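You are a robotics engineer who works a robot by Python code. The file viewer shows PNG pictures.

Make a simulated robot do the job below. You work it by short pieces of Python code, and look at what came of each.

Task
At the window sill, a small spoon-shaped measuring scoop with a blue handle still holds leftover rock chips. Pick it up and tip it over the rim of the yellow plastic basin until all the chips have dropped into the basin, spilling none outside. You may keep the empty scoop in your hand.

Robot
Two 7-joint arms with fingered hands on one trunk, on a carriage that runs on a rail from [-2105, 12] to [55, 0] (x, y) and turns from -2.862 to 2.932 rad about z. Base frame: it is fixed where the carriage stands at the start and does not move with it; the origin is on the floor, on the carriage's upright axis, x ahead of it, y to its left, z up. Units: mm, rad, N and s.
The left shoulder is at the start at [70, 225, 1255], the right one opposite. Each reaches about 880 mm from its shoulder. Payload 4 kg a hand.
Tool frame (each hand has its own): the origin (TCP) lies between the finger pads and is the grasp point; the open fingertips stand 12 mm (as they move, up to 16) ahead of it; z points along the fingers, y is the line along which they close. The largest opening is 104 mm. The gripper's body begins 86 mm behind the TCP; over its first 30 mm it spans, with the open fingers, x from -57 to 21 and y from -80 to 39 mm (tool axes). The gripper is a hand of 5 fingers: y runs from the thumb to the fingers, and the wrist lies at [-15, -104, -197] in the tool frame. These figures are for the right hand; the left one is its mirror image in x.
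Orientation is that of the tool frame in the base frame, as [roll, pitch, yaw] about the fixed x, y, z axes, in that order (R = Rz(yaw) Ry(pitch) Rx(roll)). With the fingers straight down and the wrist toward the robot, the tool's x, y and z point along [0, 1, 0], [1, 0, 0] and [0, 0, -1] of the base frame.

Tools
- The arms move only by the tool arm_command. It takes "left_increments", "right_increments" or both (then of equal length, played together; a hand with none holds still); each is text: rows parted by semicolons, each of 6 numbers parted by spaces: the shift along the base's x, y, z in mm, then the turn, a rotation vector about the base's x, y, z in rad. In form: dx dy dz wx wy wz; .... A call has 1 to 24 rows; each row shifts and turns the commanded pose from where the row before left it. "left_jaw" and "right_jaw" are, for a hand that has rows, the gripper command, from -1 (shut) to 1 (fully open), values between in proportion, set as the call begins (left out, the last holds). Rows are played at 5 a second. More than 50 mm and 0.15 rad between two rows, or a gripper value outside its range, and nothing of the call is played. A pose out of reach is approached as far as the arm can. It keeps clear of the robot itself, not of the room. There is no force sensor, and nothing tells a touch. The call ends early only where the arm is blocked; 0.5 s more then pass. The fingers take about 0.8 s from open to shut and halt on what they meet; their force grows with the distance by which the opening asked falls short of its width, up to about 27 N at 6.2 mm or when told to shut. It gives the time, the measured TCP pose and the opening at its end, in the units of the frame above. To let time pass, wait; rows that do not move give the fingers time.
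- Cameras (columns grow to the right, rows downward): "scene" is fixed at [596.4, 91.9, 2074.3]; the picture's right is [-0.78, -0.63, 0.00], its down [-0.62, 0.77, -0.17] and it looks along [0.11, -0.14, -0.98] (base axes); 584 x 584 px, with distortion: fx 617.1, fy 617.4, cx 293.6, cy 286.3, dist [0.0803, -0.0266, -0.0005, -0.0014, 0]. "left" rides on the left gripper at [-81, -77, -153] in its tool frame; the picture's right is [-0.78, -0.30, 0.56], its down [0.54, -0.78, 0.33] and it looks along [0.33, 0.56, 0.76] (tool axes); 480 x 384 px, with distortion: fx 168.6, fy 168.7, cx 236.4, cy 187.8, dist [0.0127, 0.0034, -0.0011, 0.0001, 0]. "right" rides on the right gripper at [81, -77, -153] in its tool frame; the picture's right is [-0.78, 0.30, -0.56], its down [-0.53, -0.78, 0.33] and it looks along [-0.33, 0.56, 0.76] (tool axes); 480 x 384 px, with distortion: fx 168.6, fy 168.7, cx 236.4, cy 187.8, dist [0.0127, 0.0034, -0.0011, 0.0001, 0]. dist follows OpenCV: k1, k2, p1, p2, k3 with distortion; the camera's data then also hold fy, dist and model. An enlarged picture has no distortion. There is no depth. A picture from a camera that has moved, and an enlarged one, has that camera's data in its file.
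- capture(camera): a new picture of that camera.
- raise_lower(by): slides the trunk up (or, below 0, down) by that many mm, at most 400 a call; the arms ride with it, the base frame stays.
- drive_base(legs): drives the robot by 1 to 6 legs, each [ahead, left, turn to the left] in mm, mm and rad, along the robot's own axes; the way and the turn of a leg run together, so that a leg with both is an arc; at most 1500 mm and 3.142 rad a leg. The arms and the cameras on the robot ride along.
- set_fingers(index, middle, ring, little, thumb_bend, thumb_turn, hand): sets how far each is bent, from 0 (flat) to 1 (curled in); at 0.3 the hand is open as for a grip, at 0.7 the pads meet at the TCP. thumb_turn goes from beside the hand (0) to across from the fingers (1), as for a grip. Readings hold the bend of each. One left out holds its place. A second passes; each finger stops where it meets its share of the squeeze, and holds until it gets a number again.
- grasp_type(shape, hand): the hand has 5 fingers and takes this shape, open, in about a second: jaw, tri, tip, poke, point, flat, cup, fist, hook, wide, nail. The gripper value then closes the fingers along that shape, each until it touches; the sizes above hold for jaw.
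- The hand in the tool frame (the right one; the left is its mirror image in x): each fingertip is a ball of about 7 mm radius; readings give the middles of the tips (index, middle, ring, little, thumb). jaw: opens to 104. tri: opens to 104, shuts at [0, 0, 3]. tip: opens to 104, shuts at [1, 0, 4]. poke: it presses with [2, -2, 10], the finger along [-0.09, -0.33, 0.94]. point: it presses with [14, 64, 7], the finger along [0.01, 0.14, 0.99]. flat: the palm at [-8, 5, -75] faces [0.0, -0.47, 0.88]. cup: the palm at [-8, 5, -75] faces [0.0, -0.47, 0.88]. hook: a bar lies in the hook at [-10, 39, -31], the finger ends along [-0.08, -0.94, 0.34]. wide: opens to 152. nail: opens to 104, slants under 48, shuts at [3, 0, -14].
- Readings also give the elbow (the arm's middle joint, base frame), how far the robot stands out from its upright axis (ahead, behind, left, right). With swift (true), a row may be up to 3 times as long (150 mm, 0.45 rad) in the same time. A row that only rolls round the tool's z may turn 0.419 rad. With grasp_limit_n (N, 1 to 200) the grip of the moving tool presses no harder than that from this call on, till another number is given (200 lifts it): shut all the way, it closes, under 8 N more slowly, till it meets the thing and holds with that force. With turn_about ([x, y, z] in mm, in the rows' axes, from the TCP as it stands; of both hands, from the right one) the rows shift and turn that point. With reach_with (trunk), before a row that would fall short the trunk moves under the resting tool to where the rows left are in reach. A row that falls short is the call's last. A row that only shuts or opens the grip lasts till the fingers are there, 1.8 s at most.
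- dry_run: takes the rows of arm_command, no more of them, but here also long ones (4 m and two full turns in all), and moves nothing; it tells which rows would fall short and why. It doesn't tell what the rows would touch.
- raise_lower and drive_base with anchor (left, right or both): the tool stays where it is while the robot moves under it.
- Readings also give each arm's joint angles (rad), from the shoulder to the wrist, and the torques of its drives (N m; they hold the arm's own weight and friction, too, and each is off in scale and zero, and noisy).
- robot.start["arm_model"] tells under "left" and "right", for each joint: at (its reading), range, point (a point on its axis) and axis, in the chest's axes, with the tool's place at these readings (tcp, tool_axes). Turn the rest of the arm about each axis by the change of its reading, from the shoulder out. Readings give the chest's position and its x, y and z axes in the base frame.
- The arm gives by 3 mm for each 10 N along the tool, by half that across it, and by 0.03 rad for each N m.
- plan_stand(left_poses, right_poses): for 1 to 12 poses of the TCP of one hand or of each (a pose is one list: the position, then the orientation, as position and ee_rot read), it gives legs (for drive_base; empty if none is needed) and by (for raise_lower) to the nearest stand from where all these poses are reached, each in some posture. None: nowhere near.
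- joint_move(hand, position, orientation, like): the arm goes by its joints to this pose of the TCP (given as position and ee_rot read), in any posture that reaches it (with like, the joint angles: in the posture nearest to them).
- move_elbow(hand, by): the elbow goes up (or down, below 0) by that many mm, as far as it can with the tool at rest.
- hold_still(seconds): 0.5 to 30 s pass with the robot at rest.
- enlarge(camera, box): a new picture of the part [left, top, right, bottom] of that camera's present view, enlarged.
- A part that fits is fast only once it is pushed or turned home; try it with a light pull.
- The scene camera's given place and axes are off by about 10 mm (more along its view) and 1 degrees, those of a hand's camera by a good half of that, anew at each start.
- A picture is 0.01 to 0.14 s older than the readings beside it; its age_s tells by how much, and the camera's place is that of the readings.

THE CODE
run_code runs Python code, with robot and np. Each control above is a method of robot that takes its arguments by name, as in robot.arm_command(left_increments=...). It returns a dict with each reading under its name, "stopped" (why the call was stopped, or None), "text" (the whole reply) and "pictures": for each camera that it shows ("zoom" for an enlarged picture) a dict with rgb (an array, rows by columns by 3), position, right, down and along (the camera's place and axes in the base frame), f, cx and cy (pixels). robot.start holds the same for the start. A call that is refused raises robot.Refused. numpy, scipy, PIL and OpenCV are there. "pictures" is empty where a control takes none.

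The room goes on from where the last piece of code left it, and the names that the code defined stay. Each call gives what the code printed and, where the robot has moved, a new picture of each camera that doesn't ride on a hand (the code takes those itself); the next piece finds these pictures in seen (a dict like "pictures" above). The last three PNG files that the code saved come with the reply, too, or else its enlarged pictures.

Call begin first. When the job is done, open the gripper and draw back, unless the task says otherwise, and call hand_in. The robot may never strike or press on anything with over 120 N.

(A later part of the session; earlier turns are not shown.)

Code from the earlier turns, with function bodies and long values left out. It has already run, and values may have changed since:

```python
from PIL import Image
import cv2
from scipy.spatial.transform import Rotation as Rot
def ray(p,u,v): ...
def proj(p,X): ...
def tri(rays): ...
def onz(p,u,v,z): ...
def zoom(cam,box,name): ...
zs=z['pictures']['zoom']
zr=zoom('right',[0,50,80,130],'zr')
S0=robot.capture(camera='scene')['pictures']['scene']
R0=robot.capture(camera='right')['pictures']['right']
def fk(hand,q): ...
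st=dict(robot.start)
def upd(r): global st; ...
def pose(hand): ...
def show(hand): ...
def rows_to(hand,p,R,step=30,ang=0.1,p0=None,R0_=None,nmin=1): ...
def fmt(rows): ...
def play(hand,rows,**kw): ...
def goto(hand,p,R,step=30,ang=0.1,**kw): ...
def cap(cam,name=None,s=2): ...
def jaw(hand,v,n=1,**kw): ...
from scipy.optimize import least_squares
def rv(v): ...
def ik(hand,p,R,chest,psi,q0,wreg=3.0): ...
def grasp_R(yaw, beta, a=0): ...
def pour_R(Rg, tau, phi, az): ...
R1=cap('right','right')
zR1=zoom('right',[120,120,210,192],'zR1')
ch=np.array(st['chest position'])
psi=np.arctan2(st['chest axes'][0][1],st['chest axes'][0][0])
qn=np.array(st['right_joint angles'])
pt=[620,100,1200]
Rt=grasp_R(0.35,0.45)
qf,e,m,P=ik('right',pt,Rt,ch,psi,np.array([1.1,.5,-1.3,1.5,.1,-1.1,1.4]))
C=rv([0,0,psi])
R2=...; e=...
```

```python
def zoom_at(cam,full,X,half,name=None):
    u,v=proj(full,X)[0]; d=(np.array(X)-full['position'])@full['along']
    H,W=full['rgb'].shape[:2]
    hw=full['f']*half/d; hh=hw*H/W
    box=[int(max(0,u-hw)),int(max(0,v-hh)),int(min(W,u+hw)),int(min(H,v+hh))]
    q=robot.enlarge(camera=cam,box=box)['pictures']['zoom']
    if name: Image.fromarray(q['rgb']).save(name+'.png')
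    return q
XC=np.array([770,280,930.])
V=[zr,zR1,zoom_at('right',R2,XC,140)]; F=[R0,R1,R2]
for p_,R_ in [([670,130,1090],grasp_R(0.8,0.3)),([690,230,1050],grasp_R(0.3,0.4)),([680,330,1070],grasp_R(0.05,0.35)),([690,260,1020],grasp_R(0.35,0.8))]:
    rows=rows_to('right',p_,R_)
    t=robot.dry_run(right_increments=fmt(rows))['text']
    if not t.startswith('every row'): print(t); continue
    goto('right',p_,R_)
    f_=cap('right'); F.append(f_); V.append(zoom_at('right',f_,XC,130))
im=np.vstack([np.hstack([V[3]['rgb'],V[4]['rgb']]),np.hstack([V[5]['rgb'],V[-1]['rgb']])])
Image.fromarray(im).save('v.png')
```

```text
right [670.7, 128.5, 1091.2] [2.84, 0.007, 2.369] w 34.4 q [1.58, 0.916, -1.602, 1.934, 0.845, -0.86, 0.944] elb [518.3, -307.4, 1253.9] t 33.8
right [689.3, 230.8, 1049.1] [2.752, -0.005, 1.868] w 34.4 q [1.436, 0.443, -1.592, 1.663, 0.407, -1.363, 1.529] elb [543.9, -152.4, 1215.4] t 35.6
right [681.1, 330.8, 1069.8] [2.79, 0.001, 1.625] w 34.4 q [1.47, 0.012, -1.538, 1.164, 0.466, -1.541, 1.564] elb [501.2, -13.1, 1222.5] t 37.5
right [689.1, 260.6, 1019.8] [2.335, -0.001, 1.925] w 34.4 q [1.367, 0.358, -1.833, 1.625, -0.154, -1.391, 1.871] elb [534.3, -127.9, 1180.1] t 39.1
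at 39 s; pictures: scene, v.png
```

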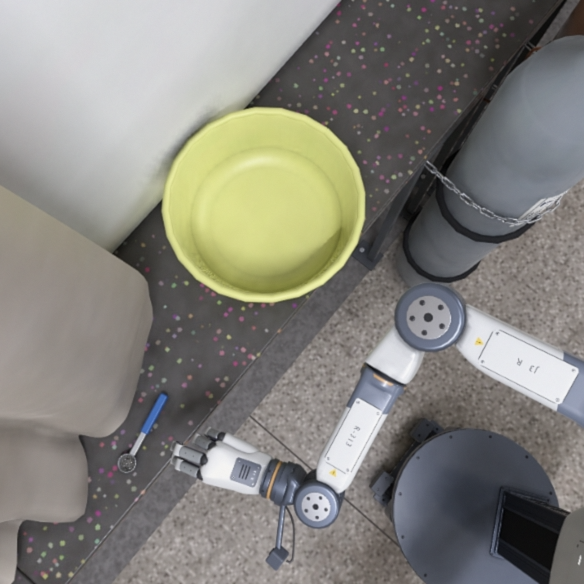

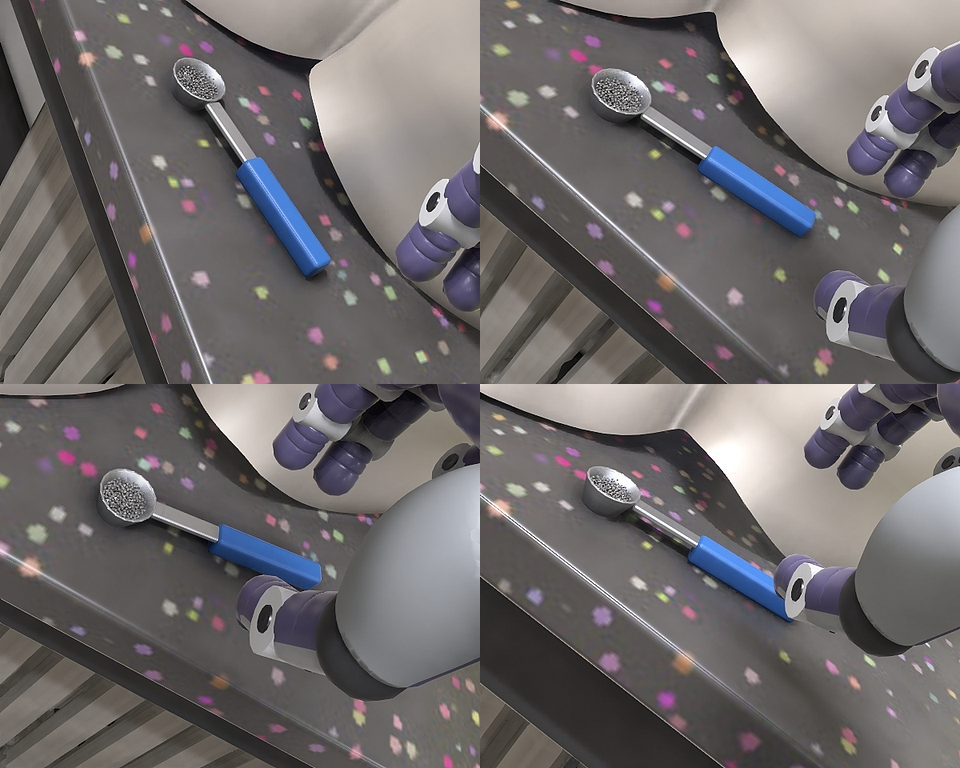

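```python
obs={0:{'red':(202,266),'pink':(269,323),'mag':(44,95),'pur':(63,78),'pink2':(415,323),'yg':(336,310),'wh':(134,238),'red2':(177,99)},
1:dict(red=(140,271),pink=(164,329),mag=(98,113),pur=(117,101),pink2=(269,345),yg=(217,325),wh=(104,239),red2=(183,127)),
3:dict(red=(189,206),pink=(200,278),mag=(186,49),pur=(206,46),pink2=(316,335),yg=(262,292),wh=(159,162),red2=(246,86)),
4:dict(red=(203,230),pink=(254,297),mag=(97,63),pur=(110,47),wh=(154,201),red2=(207,64)),
5:dict(red=(205,238),mag=(66,73),pur=(72,49),wh=(170,224),red2=(156,26)),
6:dict(red=(198,222),pink=(267,276),mag=(85,78),pur=(93,65),wh=(155,199),red2=(165,73),yg=(338,271),pink2=(437,284))}
def centroid(img,u,v,r=9):
    a=img.astype(float)
    for _ in range(3):
        ui,vi=int(round(u)),int(round(v))
        y,x=np.mgrid[max(0,vi-r-3):min(a.shape[0],vi+r+4),max(0,ui-r-3):min(a.shape[1],ui+r+4)]
        pa=a[y,x]; rr=np.hypot(x-u,y-v); bg=np.median(pa[rr>r],0); c=pa[rr<2].mean(0)-bg
        w=np.clip(((pa-bg)@c)/(c@c)-0.35,0,0.5)*(rr<=r+1)
        u=(w*x).sum()/w.sum();v=(w*y).sum()/w.sum()
    return u,v
O={i:{k:centroid(V[i]['rgb'],*uv) for k,uv in d.items()} for i,d in obs.items()}
def corr(p,d):
    A=np.stack([p['right'],p['down'],p['along']],1); U,_,Vt=np.linalg.svd(A);A=U@Vt
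    B=A@rv(d[3:6]); q=dict(p); q['position']=p['position']+A@d[:3]; q['right'],q['down'],q['along']=B.T; return q
names=list(obs[0])
def res(x):
    d=x[:6];z0=x[6];XY=x[7:7+2*len(names)].reshape(-1,2);out=[]
    E=x[7+2*len(names):].reshape(-1,6)
    for i,o in O.items():
        c=corr(corr(V[i],d),E[i])
        for k,uv in o.items(): out+=list((proj(c,[*XY[names.index(k)],z0])[0]-uv)/0.7)
    return np.r_[out,d[:3]/4,d[3:]/0.008,(E[:,:3]/0.5).ravel(),(E[:,3:]/0.002).ravel()]
x0=np.r_[np.zeros(6),930,np.ravel([onz(V[3],*O[3][k],930)[:2] for k in names]),np.zeros(6*len(V))]
s=least_squares(res,x0,x_scale='jac'); DR=s.x[:6]; Z0=s.x[6]
cov=np.linalg.inv(s.jac.T@s.jac)
print('delta',DR[:3],np.degrees(DR[3:]),'z0',Z0,'sd',np.sqrt(np.diag(cov))[:9],'cost',s.cost)
SP={k:np.r_[s.x[7+2*i:9+2*i],Z0] for i,k in enumerate(names)};print(SP)
E=s.x[7+2*len(names):].reshape(-1,6);print(E[:,:3],np.degrees(E[:,3:]))
VC=[corr(corr(V[i],DR),E[i]) for i in range(len(V))]
# fingertips projected
f_=F[-1]; p,R=pose('right')
q=zoom('right',[205,170,305,250],'tips'); q['rgb']=q['rgb'].copy()
for cam,col in [(q,(255,0,0)),(corr(q,DR),(0,255,0))]:
    for t in np.array(st['right_fingertips'])[[0,1,4]]:
        X=p+R@t; uv=proj(cam,X)[0]; rr=7*cam['f']/np.linalg.norm(X-cam['position'])
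        cv2.circle(q['rgb'],tuple(int(round(a)) for a in uv),int(rr),col,1)
Image.fromarray(q['rgb']).resize((960,768),Image.LANCZOS).save('tips.png')
```

```text
delta [-3.502 17.002 13.939] [-3.841 -3.764  5.58 ] z0 893.4349519540351 sd [1.617 1.676 1.322 0.003 0.002 0.002 1.827 1.231 1.476] cost 4630.84525785389
{'red': array([722.321, 290.21 , 893.435]), 'pink': array([709.891, 248.499, 893.435]), 'mag': array([772.104, 395.256, 893.435]), 'pur': array([787.943, 398.588, 893.435]), 'pink2': array([753.093, 189.273, 893.435]), 'yg': array([737.254, 225.744, 893.435]), 'wh': array([718.429, 315.557, 893.435]), 'red2': array([817.011, 362.678, 893.435])}
[[-1.372  2.615  0.429]
 [ 1.413 -0.895 -0.277]
 [-0.     0.     0.   ]
 [-1.808 -4.681 -3.974]
 [-1.774 -1.008  0.584]
 [ 3.204 -1.853  0.095]
 [ 0.322  6.075  3.381]] [[-1.926  0.086 -1.901]
 [ 0.574  0.593  0.04 ]
 [-0.    -0.    -0.   ]
 [ 1.139 -0.349  1.368]
 [ 0.414 -0.68  -0.271]
 [ 0.29   0.313 -1.071]
 [-0.73  -0.199  2.184]]
at 39 s; pictures: tips.png
```

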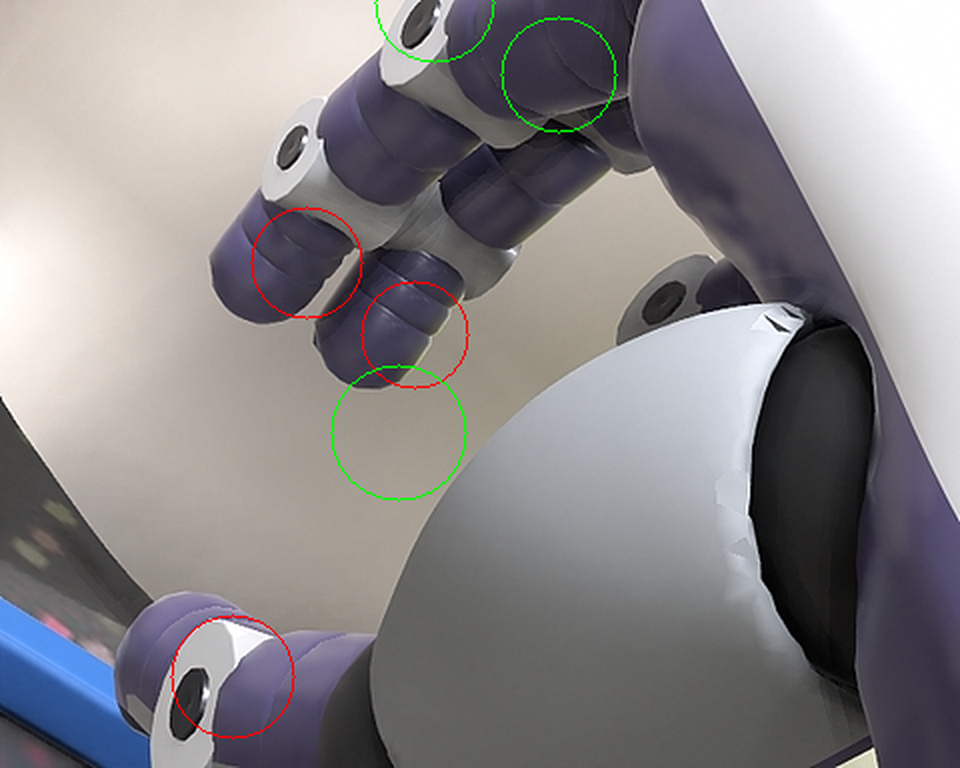

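```python
for i,o in O.items():
    print(i,{k:np.round(v,3) for k,v in V[i].items() if k!='rgb'})
    for k,uv in o.items(): print('   ',k,np.round(uv,1),obs[i][k],(proj(VC[i],SP[k])[0]-uv).round(1),onz(V[i],*uv,925).round(1))
```

```text
0 {'position': array([ 468. , -127.1, 1537.8]), 'right': array([ 0.294, -0.777,  0.557]), 'down': array([-0.777, -0.534, -0.334]), 'along': array([ 0.557, -0.334, -0.76 ]), 'f': np.float64(824.5), 'cx': np.float64(1169.6), 'cy': np.float64(654.3), 'age_s': np.float64(0.028)}
    red [201.5 265.6] (202, 266) [-6.6 -3.7] [749.6 277.3 925. ]
    pink [268.5 322.6] (269, 323) [-6.8 -6.4] [739.9 234.9 925. ]
    mag [43.3 94.5] (44, 95) [2.3 5.3] [791.1 388.6 925. ]
    pur [62.8 77.1] (63, 78) [-0.4  4.6] [807.5 393.4 925. ]
    pink2 [415.  321.8] (415, 323) [5.3 3.9] [792.3 192.3 925. ]
    yg [336.3 309.3] (336, 310) [ 1.8 -0.4] [770.7 221.9 925. ]
    wh [134.3 237.5] (134, 238) [2.6 2.5] [743.5 305.4 925. ]
    red2 [176.8  99.1] (177, 99) [ 0.3 -3. ] [836.8 360.9 925. ]
1 {'position': array([ 520.9,   85.1, 1537.2]), 'right': array([ 0.601, -0.574,  0.556]), 'down': array([-0.471, -0.816, -0.334]), 'along': array([ 0.646, -0.061, -0.761]), 'f': np.float64(901.6), 'cx': np.float64(619.6), 'cy': np.float64(360.9), 'age_s': np.float64(0.024)}
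    red [138.8 269.9] (140, 271) [-2.7 -5. ] [744.2 280.7 925. ]
    pink [163.9 328.4] (164, 329) [-1.2 -6.9] [734.6 238.6 925. ]
    mag [ 97.5 112.7] (98, 113) [-1.8  2.2] [785.2 391.4 925. ]
    pur [116.1 100.2] (117, 101) [-3.1  1.9] [801.5 396.1 925. ]
    pink2 [269.5 344.7] (269, 345) [5.5 7.3] [786.6 196.2 925. ]
    yg [216.9 323.8] (217, 325) [3.5 1.3] [765.2 225.7 925. ]
    wh [104.1 238.8] (104, 239) [0.5 0.3] [738.  308.6 925. ]
    red2 [182.4 126.3] (183, 127) [ 1.1 -1.9] [830.6 363.7 925. ]
3 {'position': array([ 530.7,  101. , 1213.5]), 'right': array([ 0.636, -0.455,  0.624]), 'down': array([-0.062, -0.836, -0.546]), 'along': array([ 0.769,  0.308, -0.56 ]), 'f': np.float64(737.0), 'cx': np.float64(437.4), 'cy': np.float64(212.6), 'age_s': np.float64(0.02)}
    red [188.2 205.4] (189, 206) [-6.9 -7.3] [740.  278.1 925. ]
    pink [200.5 278.1] (200, 278) [-6.3 -9.4] [730.4 236.5 925. ]
    mag [185.3  50.2] (186, 49) [-2.2  0.4] [780.7 387.2 925. ]
    pur [205.9  46.5] (206, 46) [-2.  -0.3] [796.9 392.5 925. ]
    pink2 [315.7 334.7] (316, 335) [5.8 8.6] [781.3 194.7 925. ]
    yg [261.4 292. ] (262, 292) [1.  0.4] [760.4 223.7 925. ]
    wh [159.1 161.5] (159, 162) [-5.1  0.2] [734.  305.8 925. ]
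    red2 [252.6  82.1] (246, 86) [16.3  3.7] [820.  366.5 925. ]
4 {'position': array([ 543. ,  269.4, 1160.7]), 'right': array([ 0.289, -0.727,  0.623]), 'down': array([-0.409, -0.682, -0.606]), 'along': array([ 0.865, -0.08 , -0.495]), 'f': np.float64(572.9), 'cx': np.float64(399.6), 'cy': np.float64(121.6), 'age_s': np.float64(0.023)}
    red [203.  229.9] (203, 230) [-1.6 -2.2] [740.3 281.  925. ]
    pink [254.4 296.6] (254, 297) [ 2.1 -0.7] [730.7 240.1 925. ]
    mag [97.5 55.3] (97, 63) [3.2 2. ] [780.9 389.  925. ]
    pur [112.1  40.9] (110, 47) [4.2 2. ] [796.8 393.7 925. ]
    wh [153.8 199.7] (154, 201) [0.4 2. ] [734.3 308.2 925. ]
    red2 [208.6  65.4] (207, 64) [-11.4  -4.5] [839.6 353.4 925. ]
5 {'position': array([ 552.7,  403.9, 1184.3]), 'right': array([ 0.126, -0.769,  0.626]), 'down': array([-0.585, -0.568, -0.58 ]), 'along': array([ 0.801, -0.294, -0.521]), 'f': np.float64(633.5), 'cx': np.float64(308.6), 'cy': np.float64(26.5), 'age_s': np.float64(0.044)}
    red [202.3 235.7] (205, 238) [15.2 -1.6] [738.9 292.4 925. ]
    mag [65.7 72.9] (66, 73) [-3.2 -6. ] [781.9 390.9 925. ]
    pur [71.2 48.7] (72, 49) [-2.  -5.4] [797.8 395.5 925. ]
    wh [169.3 223.5] (170, 224) [ 0.8 -3. ] [735.6 310.9 925. ]
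    red2 [156.4  23.7] (156, 26) [-9.1 16.1] [852.5 362.7 925. ]
6 {'position': array([ 508.5,  280.4, 1068.4]), 'right': array([ 0.085, -0.796,  0.599]), 'down': array([-0.095, -0.604, -0.791]), 'along': array([ 0.992,  0.01 , -0.127]), 'f': np.float64(515.0), 'cx': np.float64(353.0), 'cy': np.float64(36.4), 'age_s': np.float64(0.047)}
    red [201.  214.9] (198, 222) [9.4 3.7] [740.5 289.3 925. ]
    pink [265.2 277.6] (267, 276) [18.9  6.5] [731.8 247.6 925. ]
    mag [82.2 77.1] (85, 78) [-1.6 -3.9] [775.9 388.9 925. ]
    pur [92.1 67.5] (93, 65) [ 1.4 -4.3] [791.7 393.6 925. ]
    wh [158.3 198.9] (155, 199) [-1.2 -4.5] [729.8 309.1 925. ]
    red2 [165.3  81.2] (165, 73) [ 6.2 -0.9] [838.7 366.3 925. ]
    yg [348.5 266.6] (338, 271) [-7.2  3.6] [788.8 205.7 925. ]
    pink2 [437.7 283.6] (437, 284) [-28.    3.4] [846.1 136.  925. ]
at 39 s; pictures: none, as the robot has not moved
```

```python
gx=np.arange(700,880,0.5); gy=np.arange(160,440,0.5)
GX,GY=np.meshgrid(gx,gy,indexing='ij')
def ortho(c,z0):
    uv=proj(c,np.stack([GX.ravel(),GY.ravel(),np.full(GX.size,z0)],1)).astype(np.float32).reshape(*GX.shape,2)
    return cv2.remap(c['rgb'],uv[...,0],uv[...,1],cv2.INTER_LINEAR,borderValue=0)
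from scipy import ndimage as ndi
def specks(o):
    a=o.astype(np.float32); bg=cv2.medianBlur(o,41).astype(np.float32)
    d=np.linalg.norm(cv2.GaussianBlur(a,(0,0),1.2)-bg,axis=2)*(a.sum(2)>bg.sum(2))
    ok=(bg.max(2)-bg.min(2)<18)&(bg.mean(2)<125)&(bg.mean(2)>40)
    lab,n=ndi.label((d>38)&ok); out=[]
    for i in range(1,n+1):
        m=lab==i
        if not 30<m.sum()<260: continue
        ys,xs=np.nonzero(m); ev=np.linalg.eigvalsh(np.cov(ys,xs))
        if ev[1]/ev[0]>2.5: continue
        w=np.minimum(d[m],0.75*d[m].max())-30
        out.append(((w*GX[m]).sum()/w.sum(),(w*GY[m]).sum()/w.sum(),*(a[m].mean(0)/a[m].mean())))
    return np.array(out)
def fit(VV,DR,Z0,tol):
    cams=[corr(v,DR) for v in VV]; D=[specks(ortho(c,Z0)) for c in cams]
    ref=D[3]; OB=[]
    for i,d in enumerate(D):
        for j,r_ in enumerate(ref):
            e=np.linalg.norm(d[:,:2]-r_[:2],axis=1)+np.linalg.norm(d[:,2:]-r_[2:],axis=1)*15
            k=e.argmin()
            if e[k]<tol: OB.append((i,j,proj(cams[i],[*d[k,:2],Z0])[0]))
    n=len(ref); I=np.array([o[0] for o in OB]);J=np.array([o[1] for o in OB]);UV=np.array([o[2] for o in OB])
    def res(x):
        XY=np.c_[x[7:7+2*n].reshape(-1,2),np.full(n,x[6])];E=x[7+2*n:].reshape(-1,6);out=np.zeros_like(UV)
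        for i in range(len(VV)):
            if (I==i).any(): out[I==i]=proj(corr(corr(VV[i],x[:6]),E[i]),XY[J[I==i]])-UV[I==i]
        return np.r_[out.ravel()/0.6,x[:3]/4,x[3:6]/0.008,(E[:,:3]/0.4).ravel(),(E[:,3:]/0.0015).ravel()]
    s=least_squares(res,np.r_[DR,Z0,ref[:,:2].ravel(),np.zeros(6*len(VV))],x_scale='jac',loss='soft_l1')
    cov=np.linalg.inv(s.jac.T@s.jac)
    print(np.bincount(I),'delta',s.x[:3],np.degrees(s.x[3:6]),'z0',s.x[6],'sd',np.sqrt(np.diag(cov))[:9],'cost',s.cost,'med',np.median(abs(s.fun[:UV.size]))*.6)
    return s.x[:6],s.x[6],s.x[7+2*n:].reshape(-1,6),np.c_[s.x[7:7+2*n].reshape(-1,2),np.full(n,s.x[6])]
DR=np.zeros(6);Z0=925
for tol in [9,5,4]: DR,Z0,E,SPK=fit(V,DR,Z0,tol)
print(E[:,:3],np.degrees(E[:,3:]))
VC=[corr(corr(V[i],DR),E[i]) for i in range(len(V))]
Image.fromarray(np.vstack([np.hstack([ortho(VC[i],Z0)[::-1,::-1] for i in ii]) for ii in [(1,3),(4,5)]])).save('o.png')
q=robot.enlarge(camera='right',box=[205,170,305,250])['pictures']['zoom']; q['rgb']=q['rgb'].copy()
for cam,col in [(q,(255,0,0)),(corr(q,DR),(0,255,0))]:
    for t in np.array(st['right_fingertips'])[[0,1,4]]:
        X=p+R@t; uv=proj(cam,X)[0]; rr=7*cam['f']/np.linalg.norm(X-cam['position'])
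        cv2.circle(q['rgb'],tuple(int(round(a)) for a in uv),int(rr),col,1)
Image.fromarray(q['rgb']).resize((960,768),Image.LANCZOS).save('tips.png')
```

```text
[ 4 27 28 31 28 24 22] delta [ 2.378 -2.168 -5.087] [-0.517  0.092 -0.421] z0 919.830207622933 sd [1.403 1.498 1.424 0.002 0.002 0.002 1.603 1.171 1.212] cost 78.23005885141637 med 0.04897569009736458
[21 25 27 28 27 23 21] delta [ 3.104 -1.18  -4.901] [-0.404  0.009 -0.579] z0 919.5069673475103 sd [1.279 1.28  1.085 0.002 0.001 0.002 1.421 1.012 1.111] cost 14.099347285545942 med 0.05114510902571112
[21 26 26 29 26 23 22] delta [ 2.974 -1.131 -4.896] [-0.42   0.011 -0.568] z0 919.2965949540036 sd [1.283 1.282 1.09  0.002 0.001 0.002 1.424 1.017 1.106] cost 14.972241068821305 med 0.05069284175169742
[[-0.01   0.012 -0.055]
 [-0.055 -0.198  0.2  ]
 [ 0.101  0.261 -0.111]
 [-0.078  0.101 -0.029]
 [ 0.002  0.047  0.112]
 [-0.348 -0.196 -0.304]
 [ 0.572 -0.032  0.121]] [[ 0.021 -0.051 -0.041]
 [ 0.041  0.03   0.057]
 [-0.07   0.021 -0.05 ]
 [-0.026 -0.035 -0.036]
 [-0.007  0.022 -0.027]
 [ 0.034 -0.083  0.052]
 [-0.014  0.103  0.038]]
at 39 s; pictures: o.png, tips.png
```

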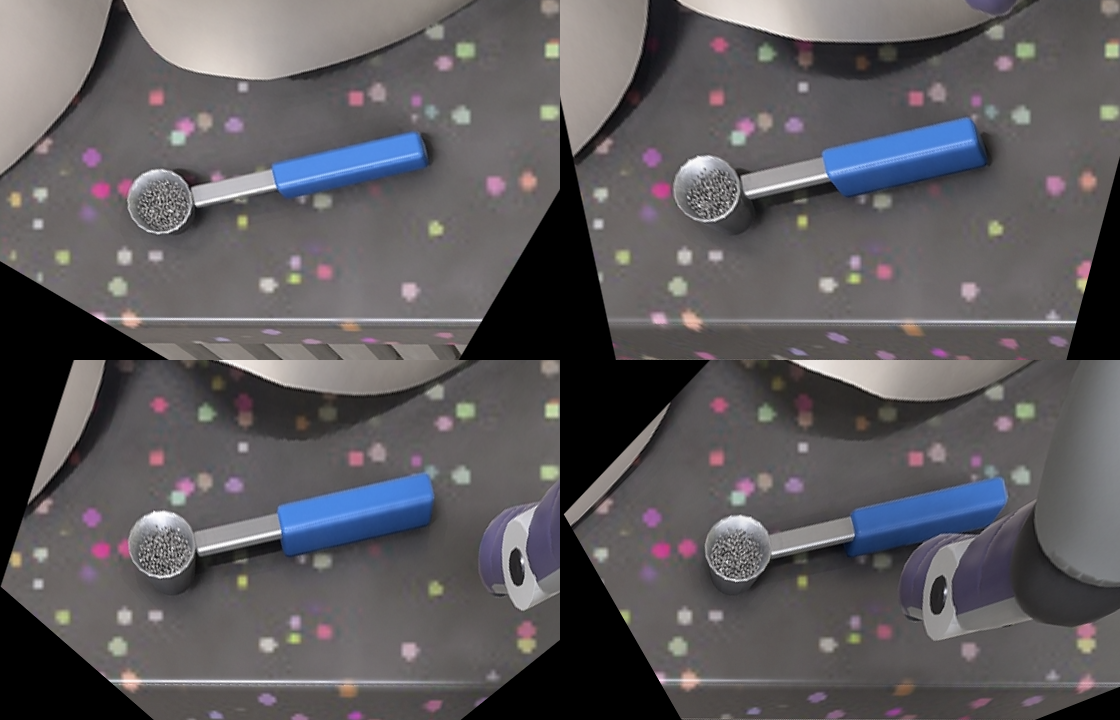

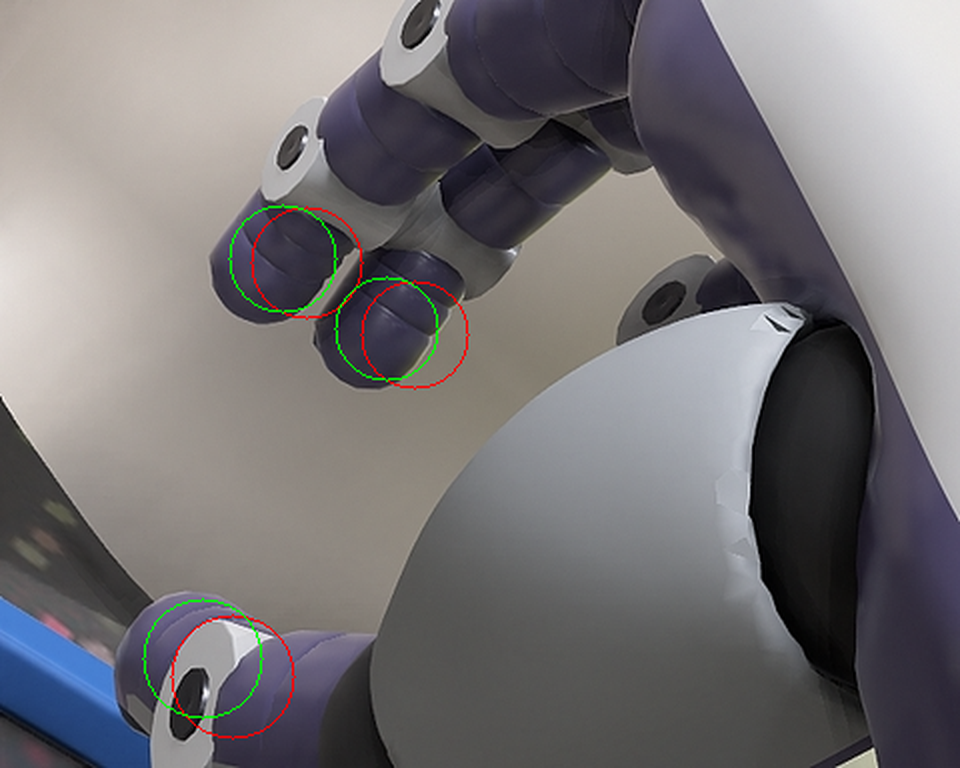

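```python
def bluemask(img):
    a=img.astype(int); m=(a[...,2]-a[...,0]>45)&(a[...,1]>a[...,0]+15)
    lab,n=ndi.label(m); return lab==(np.bincount(lab.ravel())[1:].argmax()+1)
ang=np.linspace(0,2*np.pi,48,endpoint=False); DIRS=np.c_[np.cos(ang),np.sin(ang)]
sg=np.array([[a,b,c] for a in(-1,1) for b in(-1,1) for c in(-1,1)])
def hR(x): return rv([0,0,x[3]])@rv([x[4],0,0])
def fit_handle(cams):
    sup=[]
    for c in cams:
        ys,xs=np.nonzero(bluemask(c['rgb'])); sup.append((np.c_[xs,ys]@DIRS.T).max(0)+0.3)
    def f(x):
        P=x[:3]+(sg*(x[5:8]/2-x[8]))@hR(x).T; out=[]
        for c,s_ in zip(cams,sup):
            k=c['f']/((x[:3]-c['position'])@c['along'])
            # rounded edges: small spheres at the corners
            U=np.vstack([P+x[8]*u for u in SPH])
            out.append(((proj(c,U)@DIRS.T).max(0)-s_)/k)
        return np.concatenate(out)
    s=least_squares(f,[795,260,927,0.2,0,14,74,12,2],loss='soft_l1',f_scale=0.5); print(s.x,np.std(s.fun)); return s.x
g=np.random.default_rng(0).normal(size=(150,3)); SPH=g/np.linalg.norm(g,axis=1)[:,None]
H=fit_handle([VC[i] for i in (0,1,2,3,4)])
q1=corr(zoom_at('right',F[-1],[780,320,928],55,'b1'),DR)
Image.fromarray(np.hstack([cv2.resize(VC[i]['rgb'][y:y+110,x:x+110],None,fx=4,fy=4,interpolation=cv2.INTER_CUBIC) for i,x,y in [(1,65,105),(3,150,35),(4,90,45)]])).save('b2.png')
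```

```text
[793.503 262.463 927.498   0.217  -0.009  14.212  74.322  13.956   2.968] 0.21298480241353593
at 39 s; pictures: b1.png, b2.png
```

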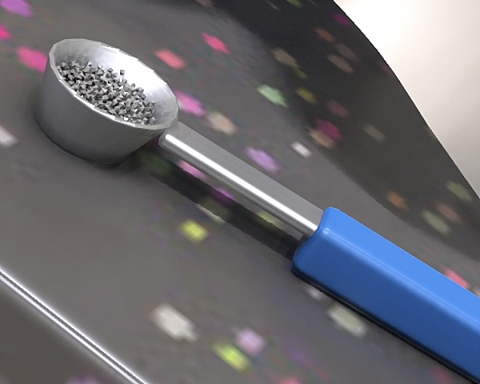

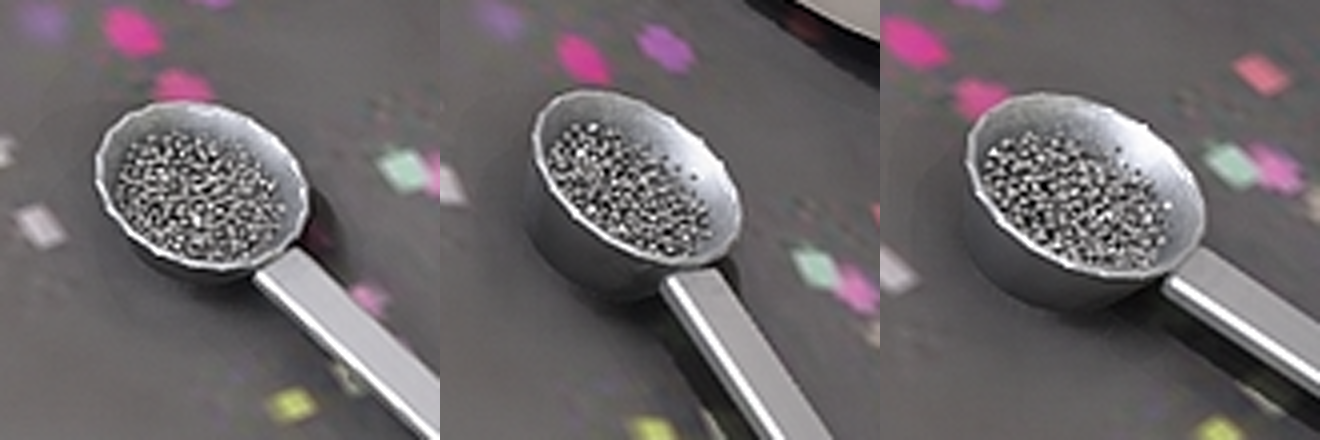

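```python
BW,e=tri([ray(VC[1],115,152),ray(VC[3],199.5,80),ray(VC[4],141.7,91.7)]);print('bowl',BW,e)
p,R=pose('right'); qc=corr(q,DR)
def in_tool(c,u,v,x):
    o,d=ray(c,u,v); o=R.T@(o-p); d=R.T@d; return o+d*(x-o[0])/d[0]
for n_,uv,x in [('tipball',(265,270),9),('midball',(368,335),-9),('thumbball',(175,655),0),('DIP',(292,147),17),('PIP',(421,22),18),('thIP',(190,703),9),('ringPIP',(665,300),-18)]:
    print(n_,in_tool(qc,uv[0]/2,uv[1]/2,x))
fc=corr(F[-1],DR); print('MCP top',in_tool(fc,290,155,15))
gx=np.arange(740,920,0.5); gy=np.arange(140,420,0.5); GX,GY=np.meshgrid(gx,gy,indexing='ij')
ims=[]
for c in [VC[0],VC[1],VC[2],corr(F[4],DR)]:
    o=ortho(c,946)[::-1,::-1].copy()
    for x in range(760,920,20): cv2.line(o,(0,int((920-x)*2)),(559,int((920-x)*2)),(0,255,0),1); cv2.putText(o,str(x),(0,int((920-x)*2)),0,0.35,(255,255,0))
    for y in range(160,420,40): cv2.line(o,(int((420-y)*2),0),(int((420-y)*2),359),(0,255,0),1); cv2.putText(o,str(y),(int((420-y)*2),355),0,0.35,(255,255,0))
    ims.append(o)
Image.fromarray(np.vstack([np.hstack(ims[:2]),np.hstack(ims[2:])])).save('o.png')
Image.fromarray(F[3]['rgb']).resize((960,768),Image.LANCZOS).save('f3.png')
```

```text
bowl [772.607 352.942 933.424] [0.2, 0.3, 0.2]
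tipball [ 9.    22.493  5.625]
midball [-9.    24.163  7.535]
thumbball [  0.    -24.272  10.141]
DIP [17.    31.697 -6.516]
PIP [ 18.     39.221 -29.937]
thIP [  9.    -35.833 -15.09 ]
ringPIP [-18.     21.023 -37.898]
MCP top [ 15.     31.866 -84.135]
at 39 s; pictures: o.png, f3.png
```

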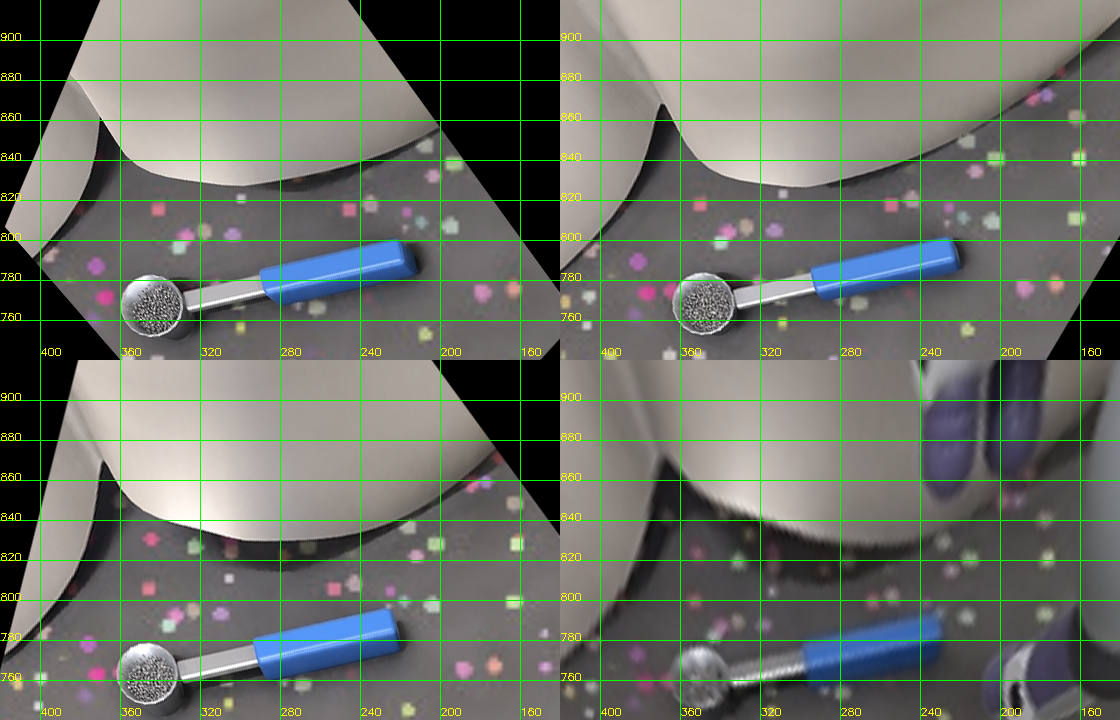

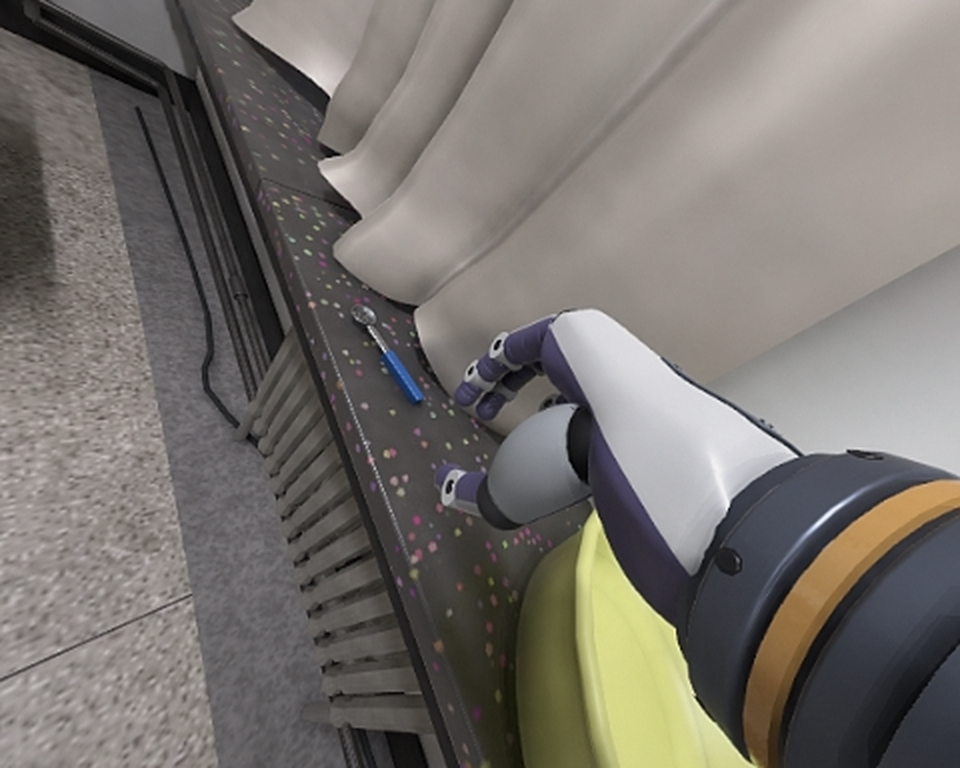

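```python
goto('right',[690,240,1040],grasp_R(0.217,0.3))
def fing(**kw):
    upd(robot.set_fingers(hand='right',**kw)); print(kw,st['right_bend'],np.array(st['right_fingertips'])[[0,1,4]].tolist(),st['right_grip_width'])
ims=[];Q=[]
for kw in [dict(index=.5,middle=.5,thumb_bend=.7),dict(thumb_bend=.76),dict(thumb_bend=.82),dict(index=.62,middle=.62,thumb_bend=.62)]:
    fing(**kw); q=robot.enlarge(camera='right',box=[200,145,330,265])['pictures']['zoom']; ims.append(q['rgb']);Q.append((q,pose('right')))
Image.fromarray(np.vstack([np.hstack(ims[:2]),np.hstack(ims[2:])])).save('o.png')
```

```text
right [691.0, 238.2, 1038.9] [2.847, 0.0, 1.789] w 34.4 q [1.477, 0.37, -1.623, 1.553, 0.541, -1.393, 1.548] elb [542.3, -125.0, 1229.3] t 41.5
{'index': 0.5, 'middle': 0.5, 'thumb_bend': 0.7} [0.5, 0.5, 0.95, 0.96, 0.7, 1.0] [[6.5, 33.2, 3.9], [-11.0, 32.7, 3.7], [0.2, -9.1, 2.6]] 26.6
{'thumb_bend': 0.76} [0.5, 0.5, 0.95, 0.96, 0.78, 1.0] [[6.5, 33.2, 3.9], [-11.0, 32.7, 3.7], [4.5, 3.0, -0.6]] 14.8
{'thumb_bend': 0.82} [0.5, 0.5, 0.95, 0.96, 0.82, 1.0] [[6.5, 33.2, 3.9], [-11.0, 32.7, 3.7], [6.6, 12.5, -8.4]] 7.3
{'index': 0.62, 'middle': 0.62, 'thumb_bend': 0.62} [0.62, 0.62, 0.95, 0.96, 0.61, 1.0] [[6.5, 18.1, 3.6], [-10.8, 18.0, 4.3], [0.6, -19.3, 3.1]] 21.6
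at 45 s; pictures: scene, o.png
```

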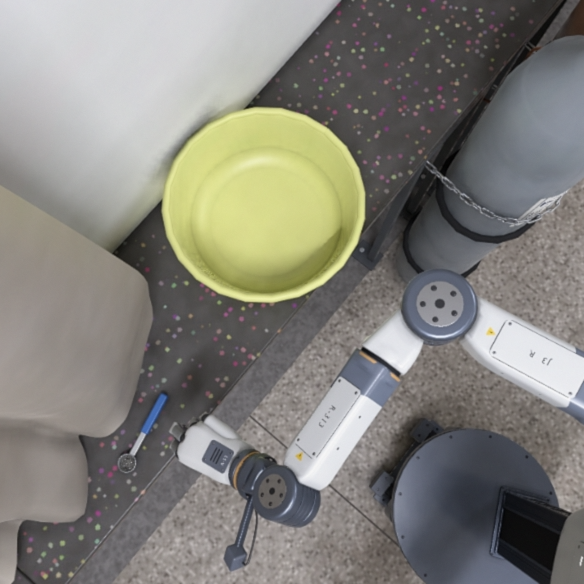

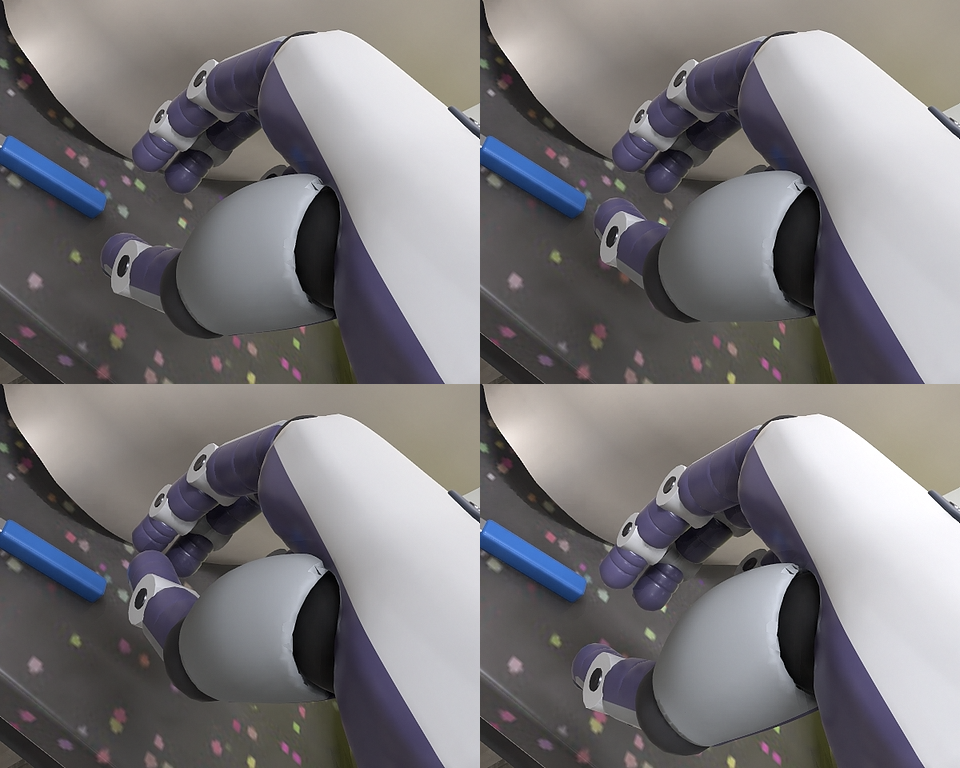

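```python
p,R=pose('right')
for i,(dip,pip,ball,th) in {0:((159,117),(200,78),(148,156),(117,249)),1:((159,117),(200,78),(148,156),(131,216)),3:((146,145),(189,102),(137,187),(108,277))}.items():
    qc=corr(Q[i][0],DR); print(i,in_tool(qc,*dip,15),in_tool(qc,*pip,17),in_tool(qc,*ball,6.5),in_tool(qc,*th,0 if i!=1 else 4.5))
for kw in [dict(index=.54,middle=.54,thumb_bend=.70),dict(thumb_bend=.72),dict(thumb_bend=.74),dict(thumb_bend=.755)]: fing(**kw)
```

```text
0 [15.    41.863 -6.48 ] [ 17.     46.727 -31.314] [ 6.5   34.703  8.786] [ 0.    -1.254 19.148]
1 [15.    41.898 -6.484] [ 17.     46.765 -31.338] [ 6.5   34.726  8.781] [4.5   8.06  8.241]
3 [15.    29.252 -4.709] [ 17.     36.548 -29.577] [ 6.5   19.758  8.039] [  0.    -12.865  17.862]
{'index': 0.54, 'middle': 0.54, 'thumb_bend': 0.7} [0.54, 0.54, 0.95, 0.96, 0.71, 1.0] [[6.1, 27.5, 4.0], [-11.3, 28.1, 3.5], [1.8, -8.7, 3.2]] 21.0
{'thumb_bend': 0.72} [0.54, 0.54, 0.95, 0.96, 0.74, 1.0] [[6.1, 27.5, 4.0], [-11.3, 28.1, 3.5], [2.4, -4.6, 2.1]] 17.2
{'thumb_bend': 0.74} [0.54, 0.54, 0.95, 0.96, 0.74, 1.0] [[6.1, 27.5, 4.0], [-11.3, 28.1, 3.5], [3.0, 0.3, 0.7]] 13.2
{'thumb_bend': 0.755} [0.54, 0.54, 0.95, 0.96, 0.75, 1.0] [[6.1, 27.5, 4.0], [-11.3, 28.1, 3.5], [3.4, 0.9, -0.6]] 11.4
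at 49 s; pictures: scene
```

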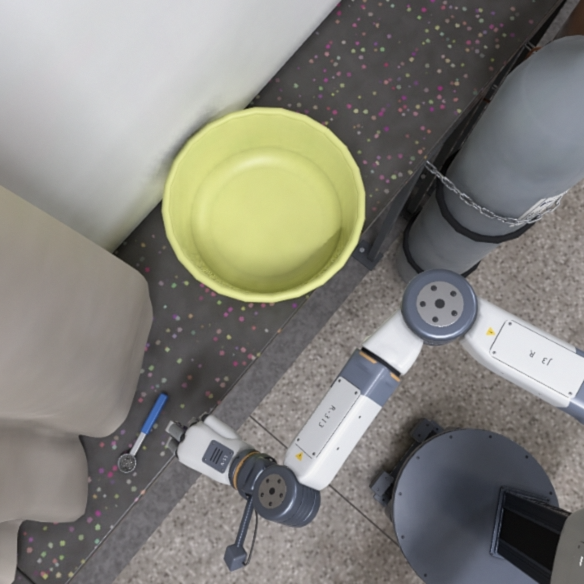

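```python
hdir=np.array([-np.sin(H[3]),np.cos(H[3]),0]); ndir=np.array([np.cos(H[3]),np.sin(H[3]),0]); HC=H[:3].copy()
def hem_lat(c,s_,z_):
    l=np.arange(18,75,0.25); X=HC[None]*[1,1,0]+s_*hdir+l[:,None]*ndir+[0,0,z_]
    uv=proj(c,X); g=c['rgb'].astype(float).min(2)
    if (uv<0).any() and False: return np.nan
    v=ndi.map_coordinates(g,[uv[:,1],uv[:,0]],order=1,cval=np.nan)
    sc=[np.nanmedian(v[i:i+16])-np.nanmedian(v[i-16:i])+0.3*(v[i+1]-v[i-2]) for i in range(16,len(l)-16)]
    return l[16+np.nanargmax(sc)] if np.isfinite(sc).any() else np.nan
import warnings; warnings.filterwarnings('ignore')
for s_ in range(-40,50,10):
    best=[]
    for z_ in np.arange(934,960,1.):
        ls=np.array([hem_lat(VC[i],s_,z_) for i in (1,2,3,4)]); m=np.nanmedian(ls)
        best.append((np.sort(np.nan_to_num(abs(ls-m),nan=99))[:3].sum()+abs(ls[0]-m),z_,ls))
    b=min(best,key=lambda t:t[0]); print(s_,b[1],b[2])
```

```text
-40 934.0 [51.5 48.  46.5 46.5]
-30 934.0 [49.75 47.25 46.5  46.  ]
-20 934.0 [48.25 47.25 47.   46.5 ]
-10 936.0 [46.   46.   46.   45.75]
0 940.0 [43.   43.25 43.25 43.25]
10 945.0 [39.75 40.   39.75 40.25]
20 950.0 [36.75 37.   37.25 37.25]
30 955.0 [35.5 35.5 35.5 35.5]
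40 959.0 [37.   36.75 37.   37.  ]
at 49 s; pictures: none, as the robot has not moved
```

```python
def ymask(img):
    a=img.astype(int); m=(a[...,1]-a[...,2]>35)&(a[...,1]>a[...,0]-8)&(a[...,1]>110)
    lab,n=ndi.label(m); return ndi.binary_fill_holes(lab==(np.bincount(lab.ravel())[1:].argmax()+1))
# scene camera correction from specks
gx=np.arange(700,880,0.5); gy=np.arange(160,440,0.5); GX,GY=np.meshgrid(gx,gy,indexing='ij')
man={'red':(426,312),'pink':(530,230),'mag':(110,497),'pur':(65,476),'pink2':(497,31),'yg':(486,140),'wh':(384,391),'red2':(66,341)}
W3={k:onz(VC[1],*O[1][k],Z0) for k in man}
th=np.linspace(0,2*np.pi,240,endpoint=False)
def circ(x): return np.c_[x[0]+x[3]*np.cos(th),x[1]+x[3]*np.sin(th),np.full(len(th),x[2])]
c0=corr(F[0],DR)
def supp(c):
    ys,xs=np.nonzero(ymask(c['rgb'])); return (np.c_[xs,ys]@DIRS.T).max(0)+0.4
s0,sS=supp(c0),supp(S0); c1=corr(F[1],DR); s1=supp(c1)
use1=(ang>0.9)&(ang<3.3)
def f(x):
    d=x[4:10]; zc=corr(zs,d)
    o=[(proj(zc,W3[k])[0]-centroid(zs['rgb'],*uv,14))/2 for k,uv in man.items()]
    o+=[((proj(c0,circ(x))@DIRS.T).max(0)-s0)/1.0,((proj(corr(S0,d),circ(x))@DIRS.T).max(0)-sS)/1.5,(((proj(c1,circ(x))@DIRS.T).max(0)-s1)/1.0)[use1],d[:3]/10,d[3:]/0.017]
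    return np.concatenate(o)
s=least_squares(f,np.r_[860,-135,1030,170,np.zeros(6)],x_scale='jac',loss='soft_l1'); BAS=s.x[:4]; DS=s.x[4:]
print(BAS,DS[:3],np.degrees(DS[3:]),s.cost)
SC=corr(S0,DS)
print('wall',onz(SC,115,252,920),onz(SC,340,2,920),'edge',onz(SC,255,358,920))
im=S0['rgb'].copy()
for u,v in proj(SC,circ(BAS)): cv2.circle(im,(int(u),int(v)),0,(255,0,0))
for z_ in (0,300,600,900,1100):
    for u,v in proj(SC,circ([540,-585,z_,112])): cv2.circle(im,(int(u),int(v)),0,(0,255,0))
im2=c0['rgb'].copy()
for u,v in proj(c0,circ(BAS)): cv2.circle(im2,(int(u),int(v)),0,(255,0,0))
for z_ in (0,300,600,900,1100):
    for u,v in proj(c0,circ([540,-585,z_,112])): cv2.circle(im2,(int(u),int(v)),0,(0,255,0))
Image.fromarray(im).save('a.png');Image.fromarray(im2).resize((960,768)).save('b.png')
```

```text
[ 869.705 -139.708 1034.789  177.707] [-4.151  3.912 15.15 ] [ 1.266 -0.49  -0.392] 19.79059071025734
wall [1052.854   88.209  920.   ] [1050.94  -590.475  920.   ] edge [719.134  73.64  920.   ]
at 49 s; pictures: a.png, b.png
```

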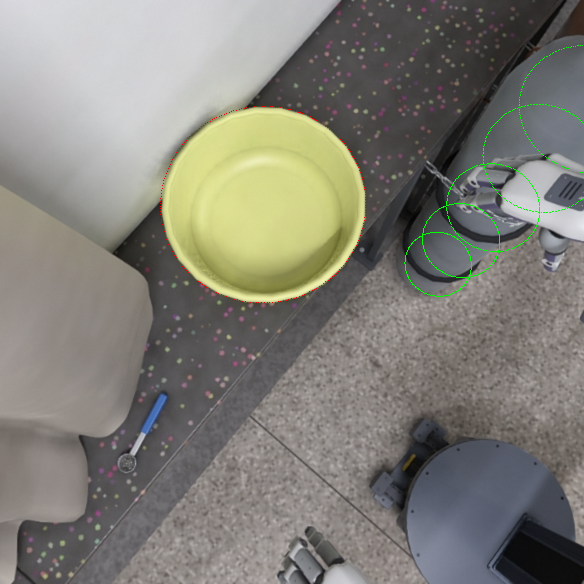

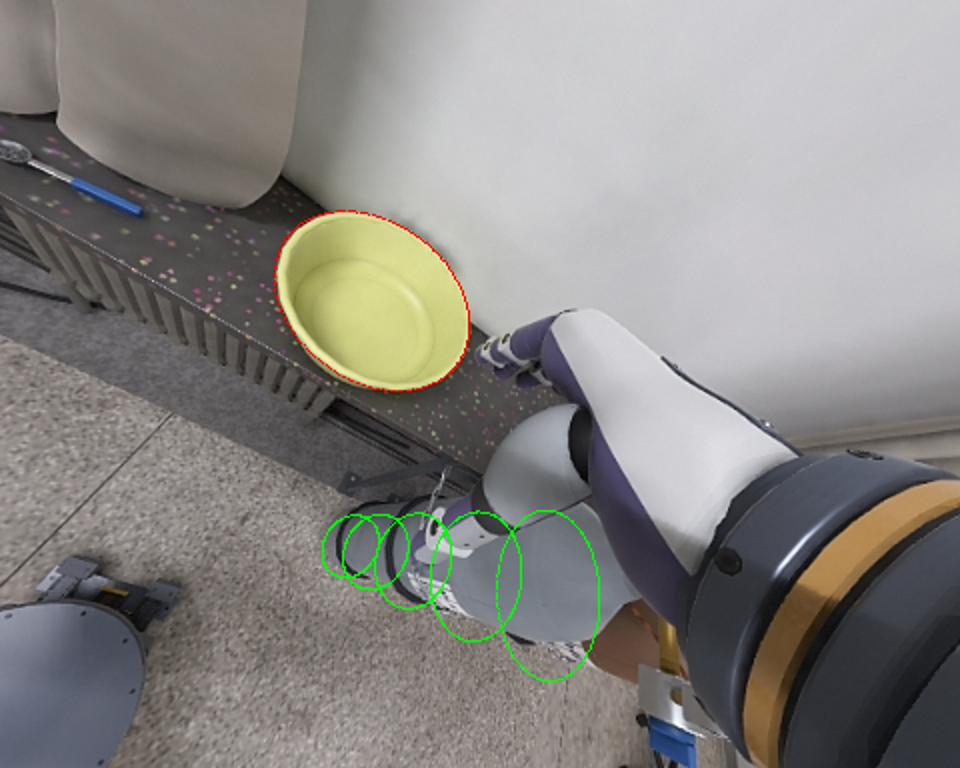

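```python
upd(robot.grasp_type(shape='tri',hand='right'))
jaw('right',-0.55,n=2)
Rg=grasp_R(H[3],0.1)
PG=HC-9*hdir-0.4*ndir; PG[2]=932.3
tgt=PG-30*ndir+[0,0,70]
print(robot.dry_run(right_increments=fmt(rows_to('right',tgt,Rg)+rows_to('right',PG,Rg,p0=tgt,R0_=Rg)))['text'])
goto('right',tgt,Rg,step=20,ang=0.06)
goto('right',PG-8*ndir+[0,0,30],Rg,step=10)
def look(name='l',box=[170,170,290,266],over=True):
    q=robot.enlarge(camera='right',box=box)['pictures']['zoom']; c=corr(q,DR); k=2
    im=cv2.resize(q['rgb'],None,fx=k,fy=k,interpolation=cv2.INTER_CUBIC)
    if over:
        p,R=pose('right')
        for t in np.array(st['right_fingertips'])[[0,1,4]]:
            X=p+R@t; uv=(proj(c,X)[0]+.5)*k; rr=7*k*c['f']/((X-c['position'])@c['along'])
            cv2.circle(im,tuple(int(round(a)) for a in uv),int(rr),(0,255,0),1)
            print('tip s,l,h',np.round([(X-HC)@hdir,(X-HC)@ndir,X[2]-920],1))
        P=(proj(c,H[:3]+(sg*(H[5:8]/2))@hR(H).T)+.5)*k
        for i in range(8):
            for j in range(i):
                if abs(sg[i]-sg[j]).sum()==2: cv2.line(im,tuple(P[i].round().astype(int).tolist()),tuple(P[j].round().astype(int).tolist()),(255,255,0),1)
    Image.fromarray(im).save(name+'.png'); return c
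c=look()
```

```text
tri -0.55 w 21.1 [0.62, 0.61, 0.96, 0.97, 0.62, 1.0] [[8.5, 18.5, 4.1], [-8.4, 17.4, 4.0], [-24.9, -7.4, -56.7], [-35.5, -8.0, -62.5], [-0.5, -17.0, 3.7]]
every row is in reach
right fingertips at the last pose, as now bent (base frame): [[811.0, 267.0, 931.0], [815.0, 249.0, 931.0], [788.0, 227.0, 989.0], [788.0, 216.0, 996.0], [778.0, 251.0, 929.0]]
right [767.0, 246.0, 1002.9] [3.041, 0.003, 1.783] w 22.2 q [1.464, 0.258, -1.585, 1.077, 0.801, -1.164, 1.229] elb [530.9, -96.5, 1217.5] t 53.5
right [778.4, 256.9, 966.4] [3.018, 0.005, 1.789] w 20.3 q [1.4, 0.19, -1.592, 0.925, 0.752, -1.059, 1.21] elb [526.2, -68.5, 1194.8] t 55.0
tip s,l,h [ 6.3  2.9 44.6]
tip s,l,h [-10.8  -2.7  44.6]
tip s,l,h [ -2.2 -34.6  40.9]
at 55 s; pictures: scene, l.png
```

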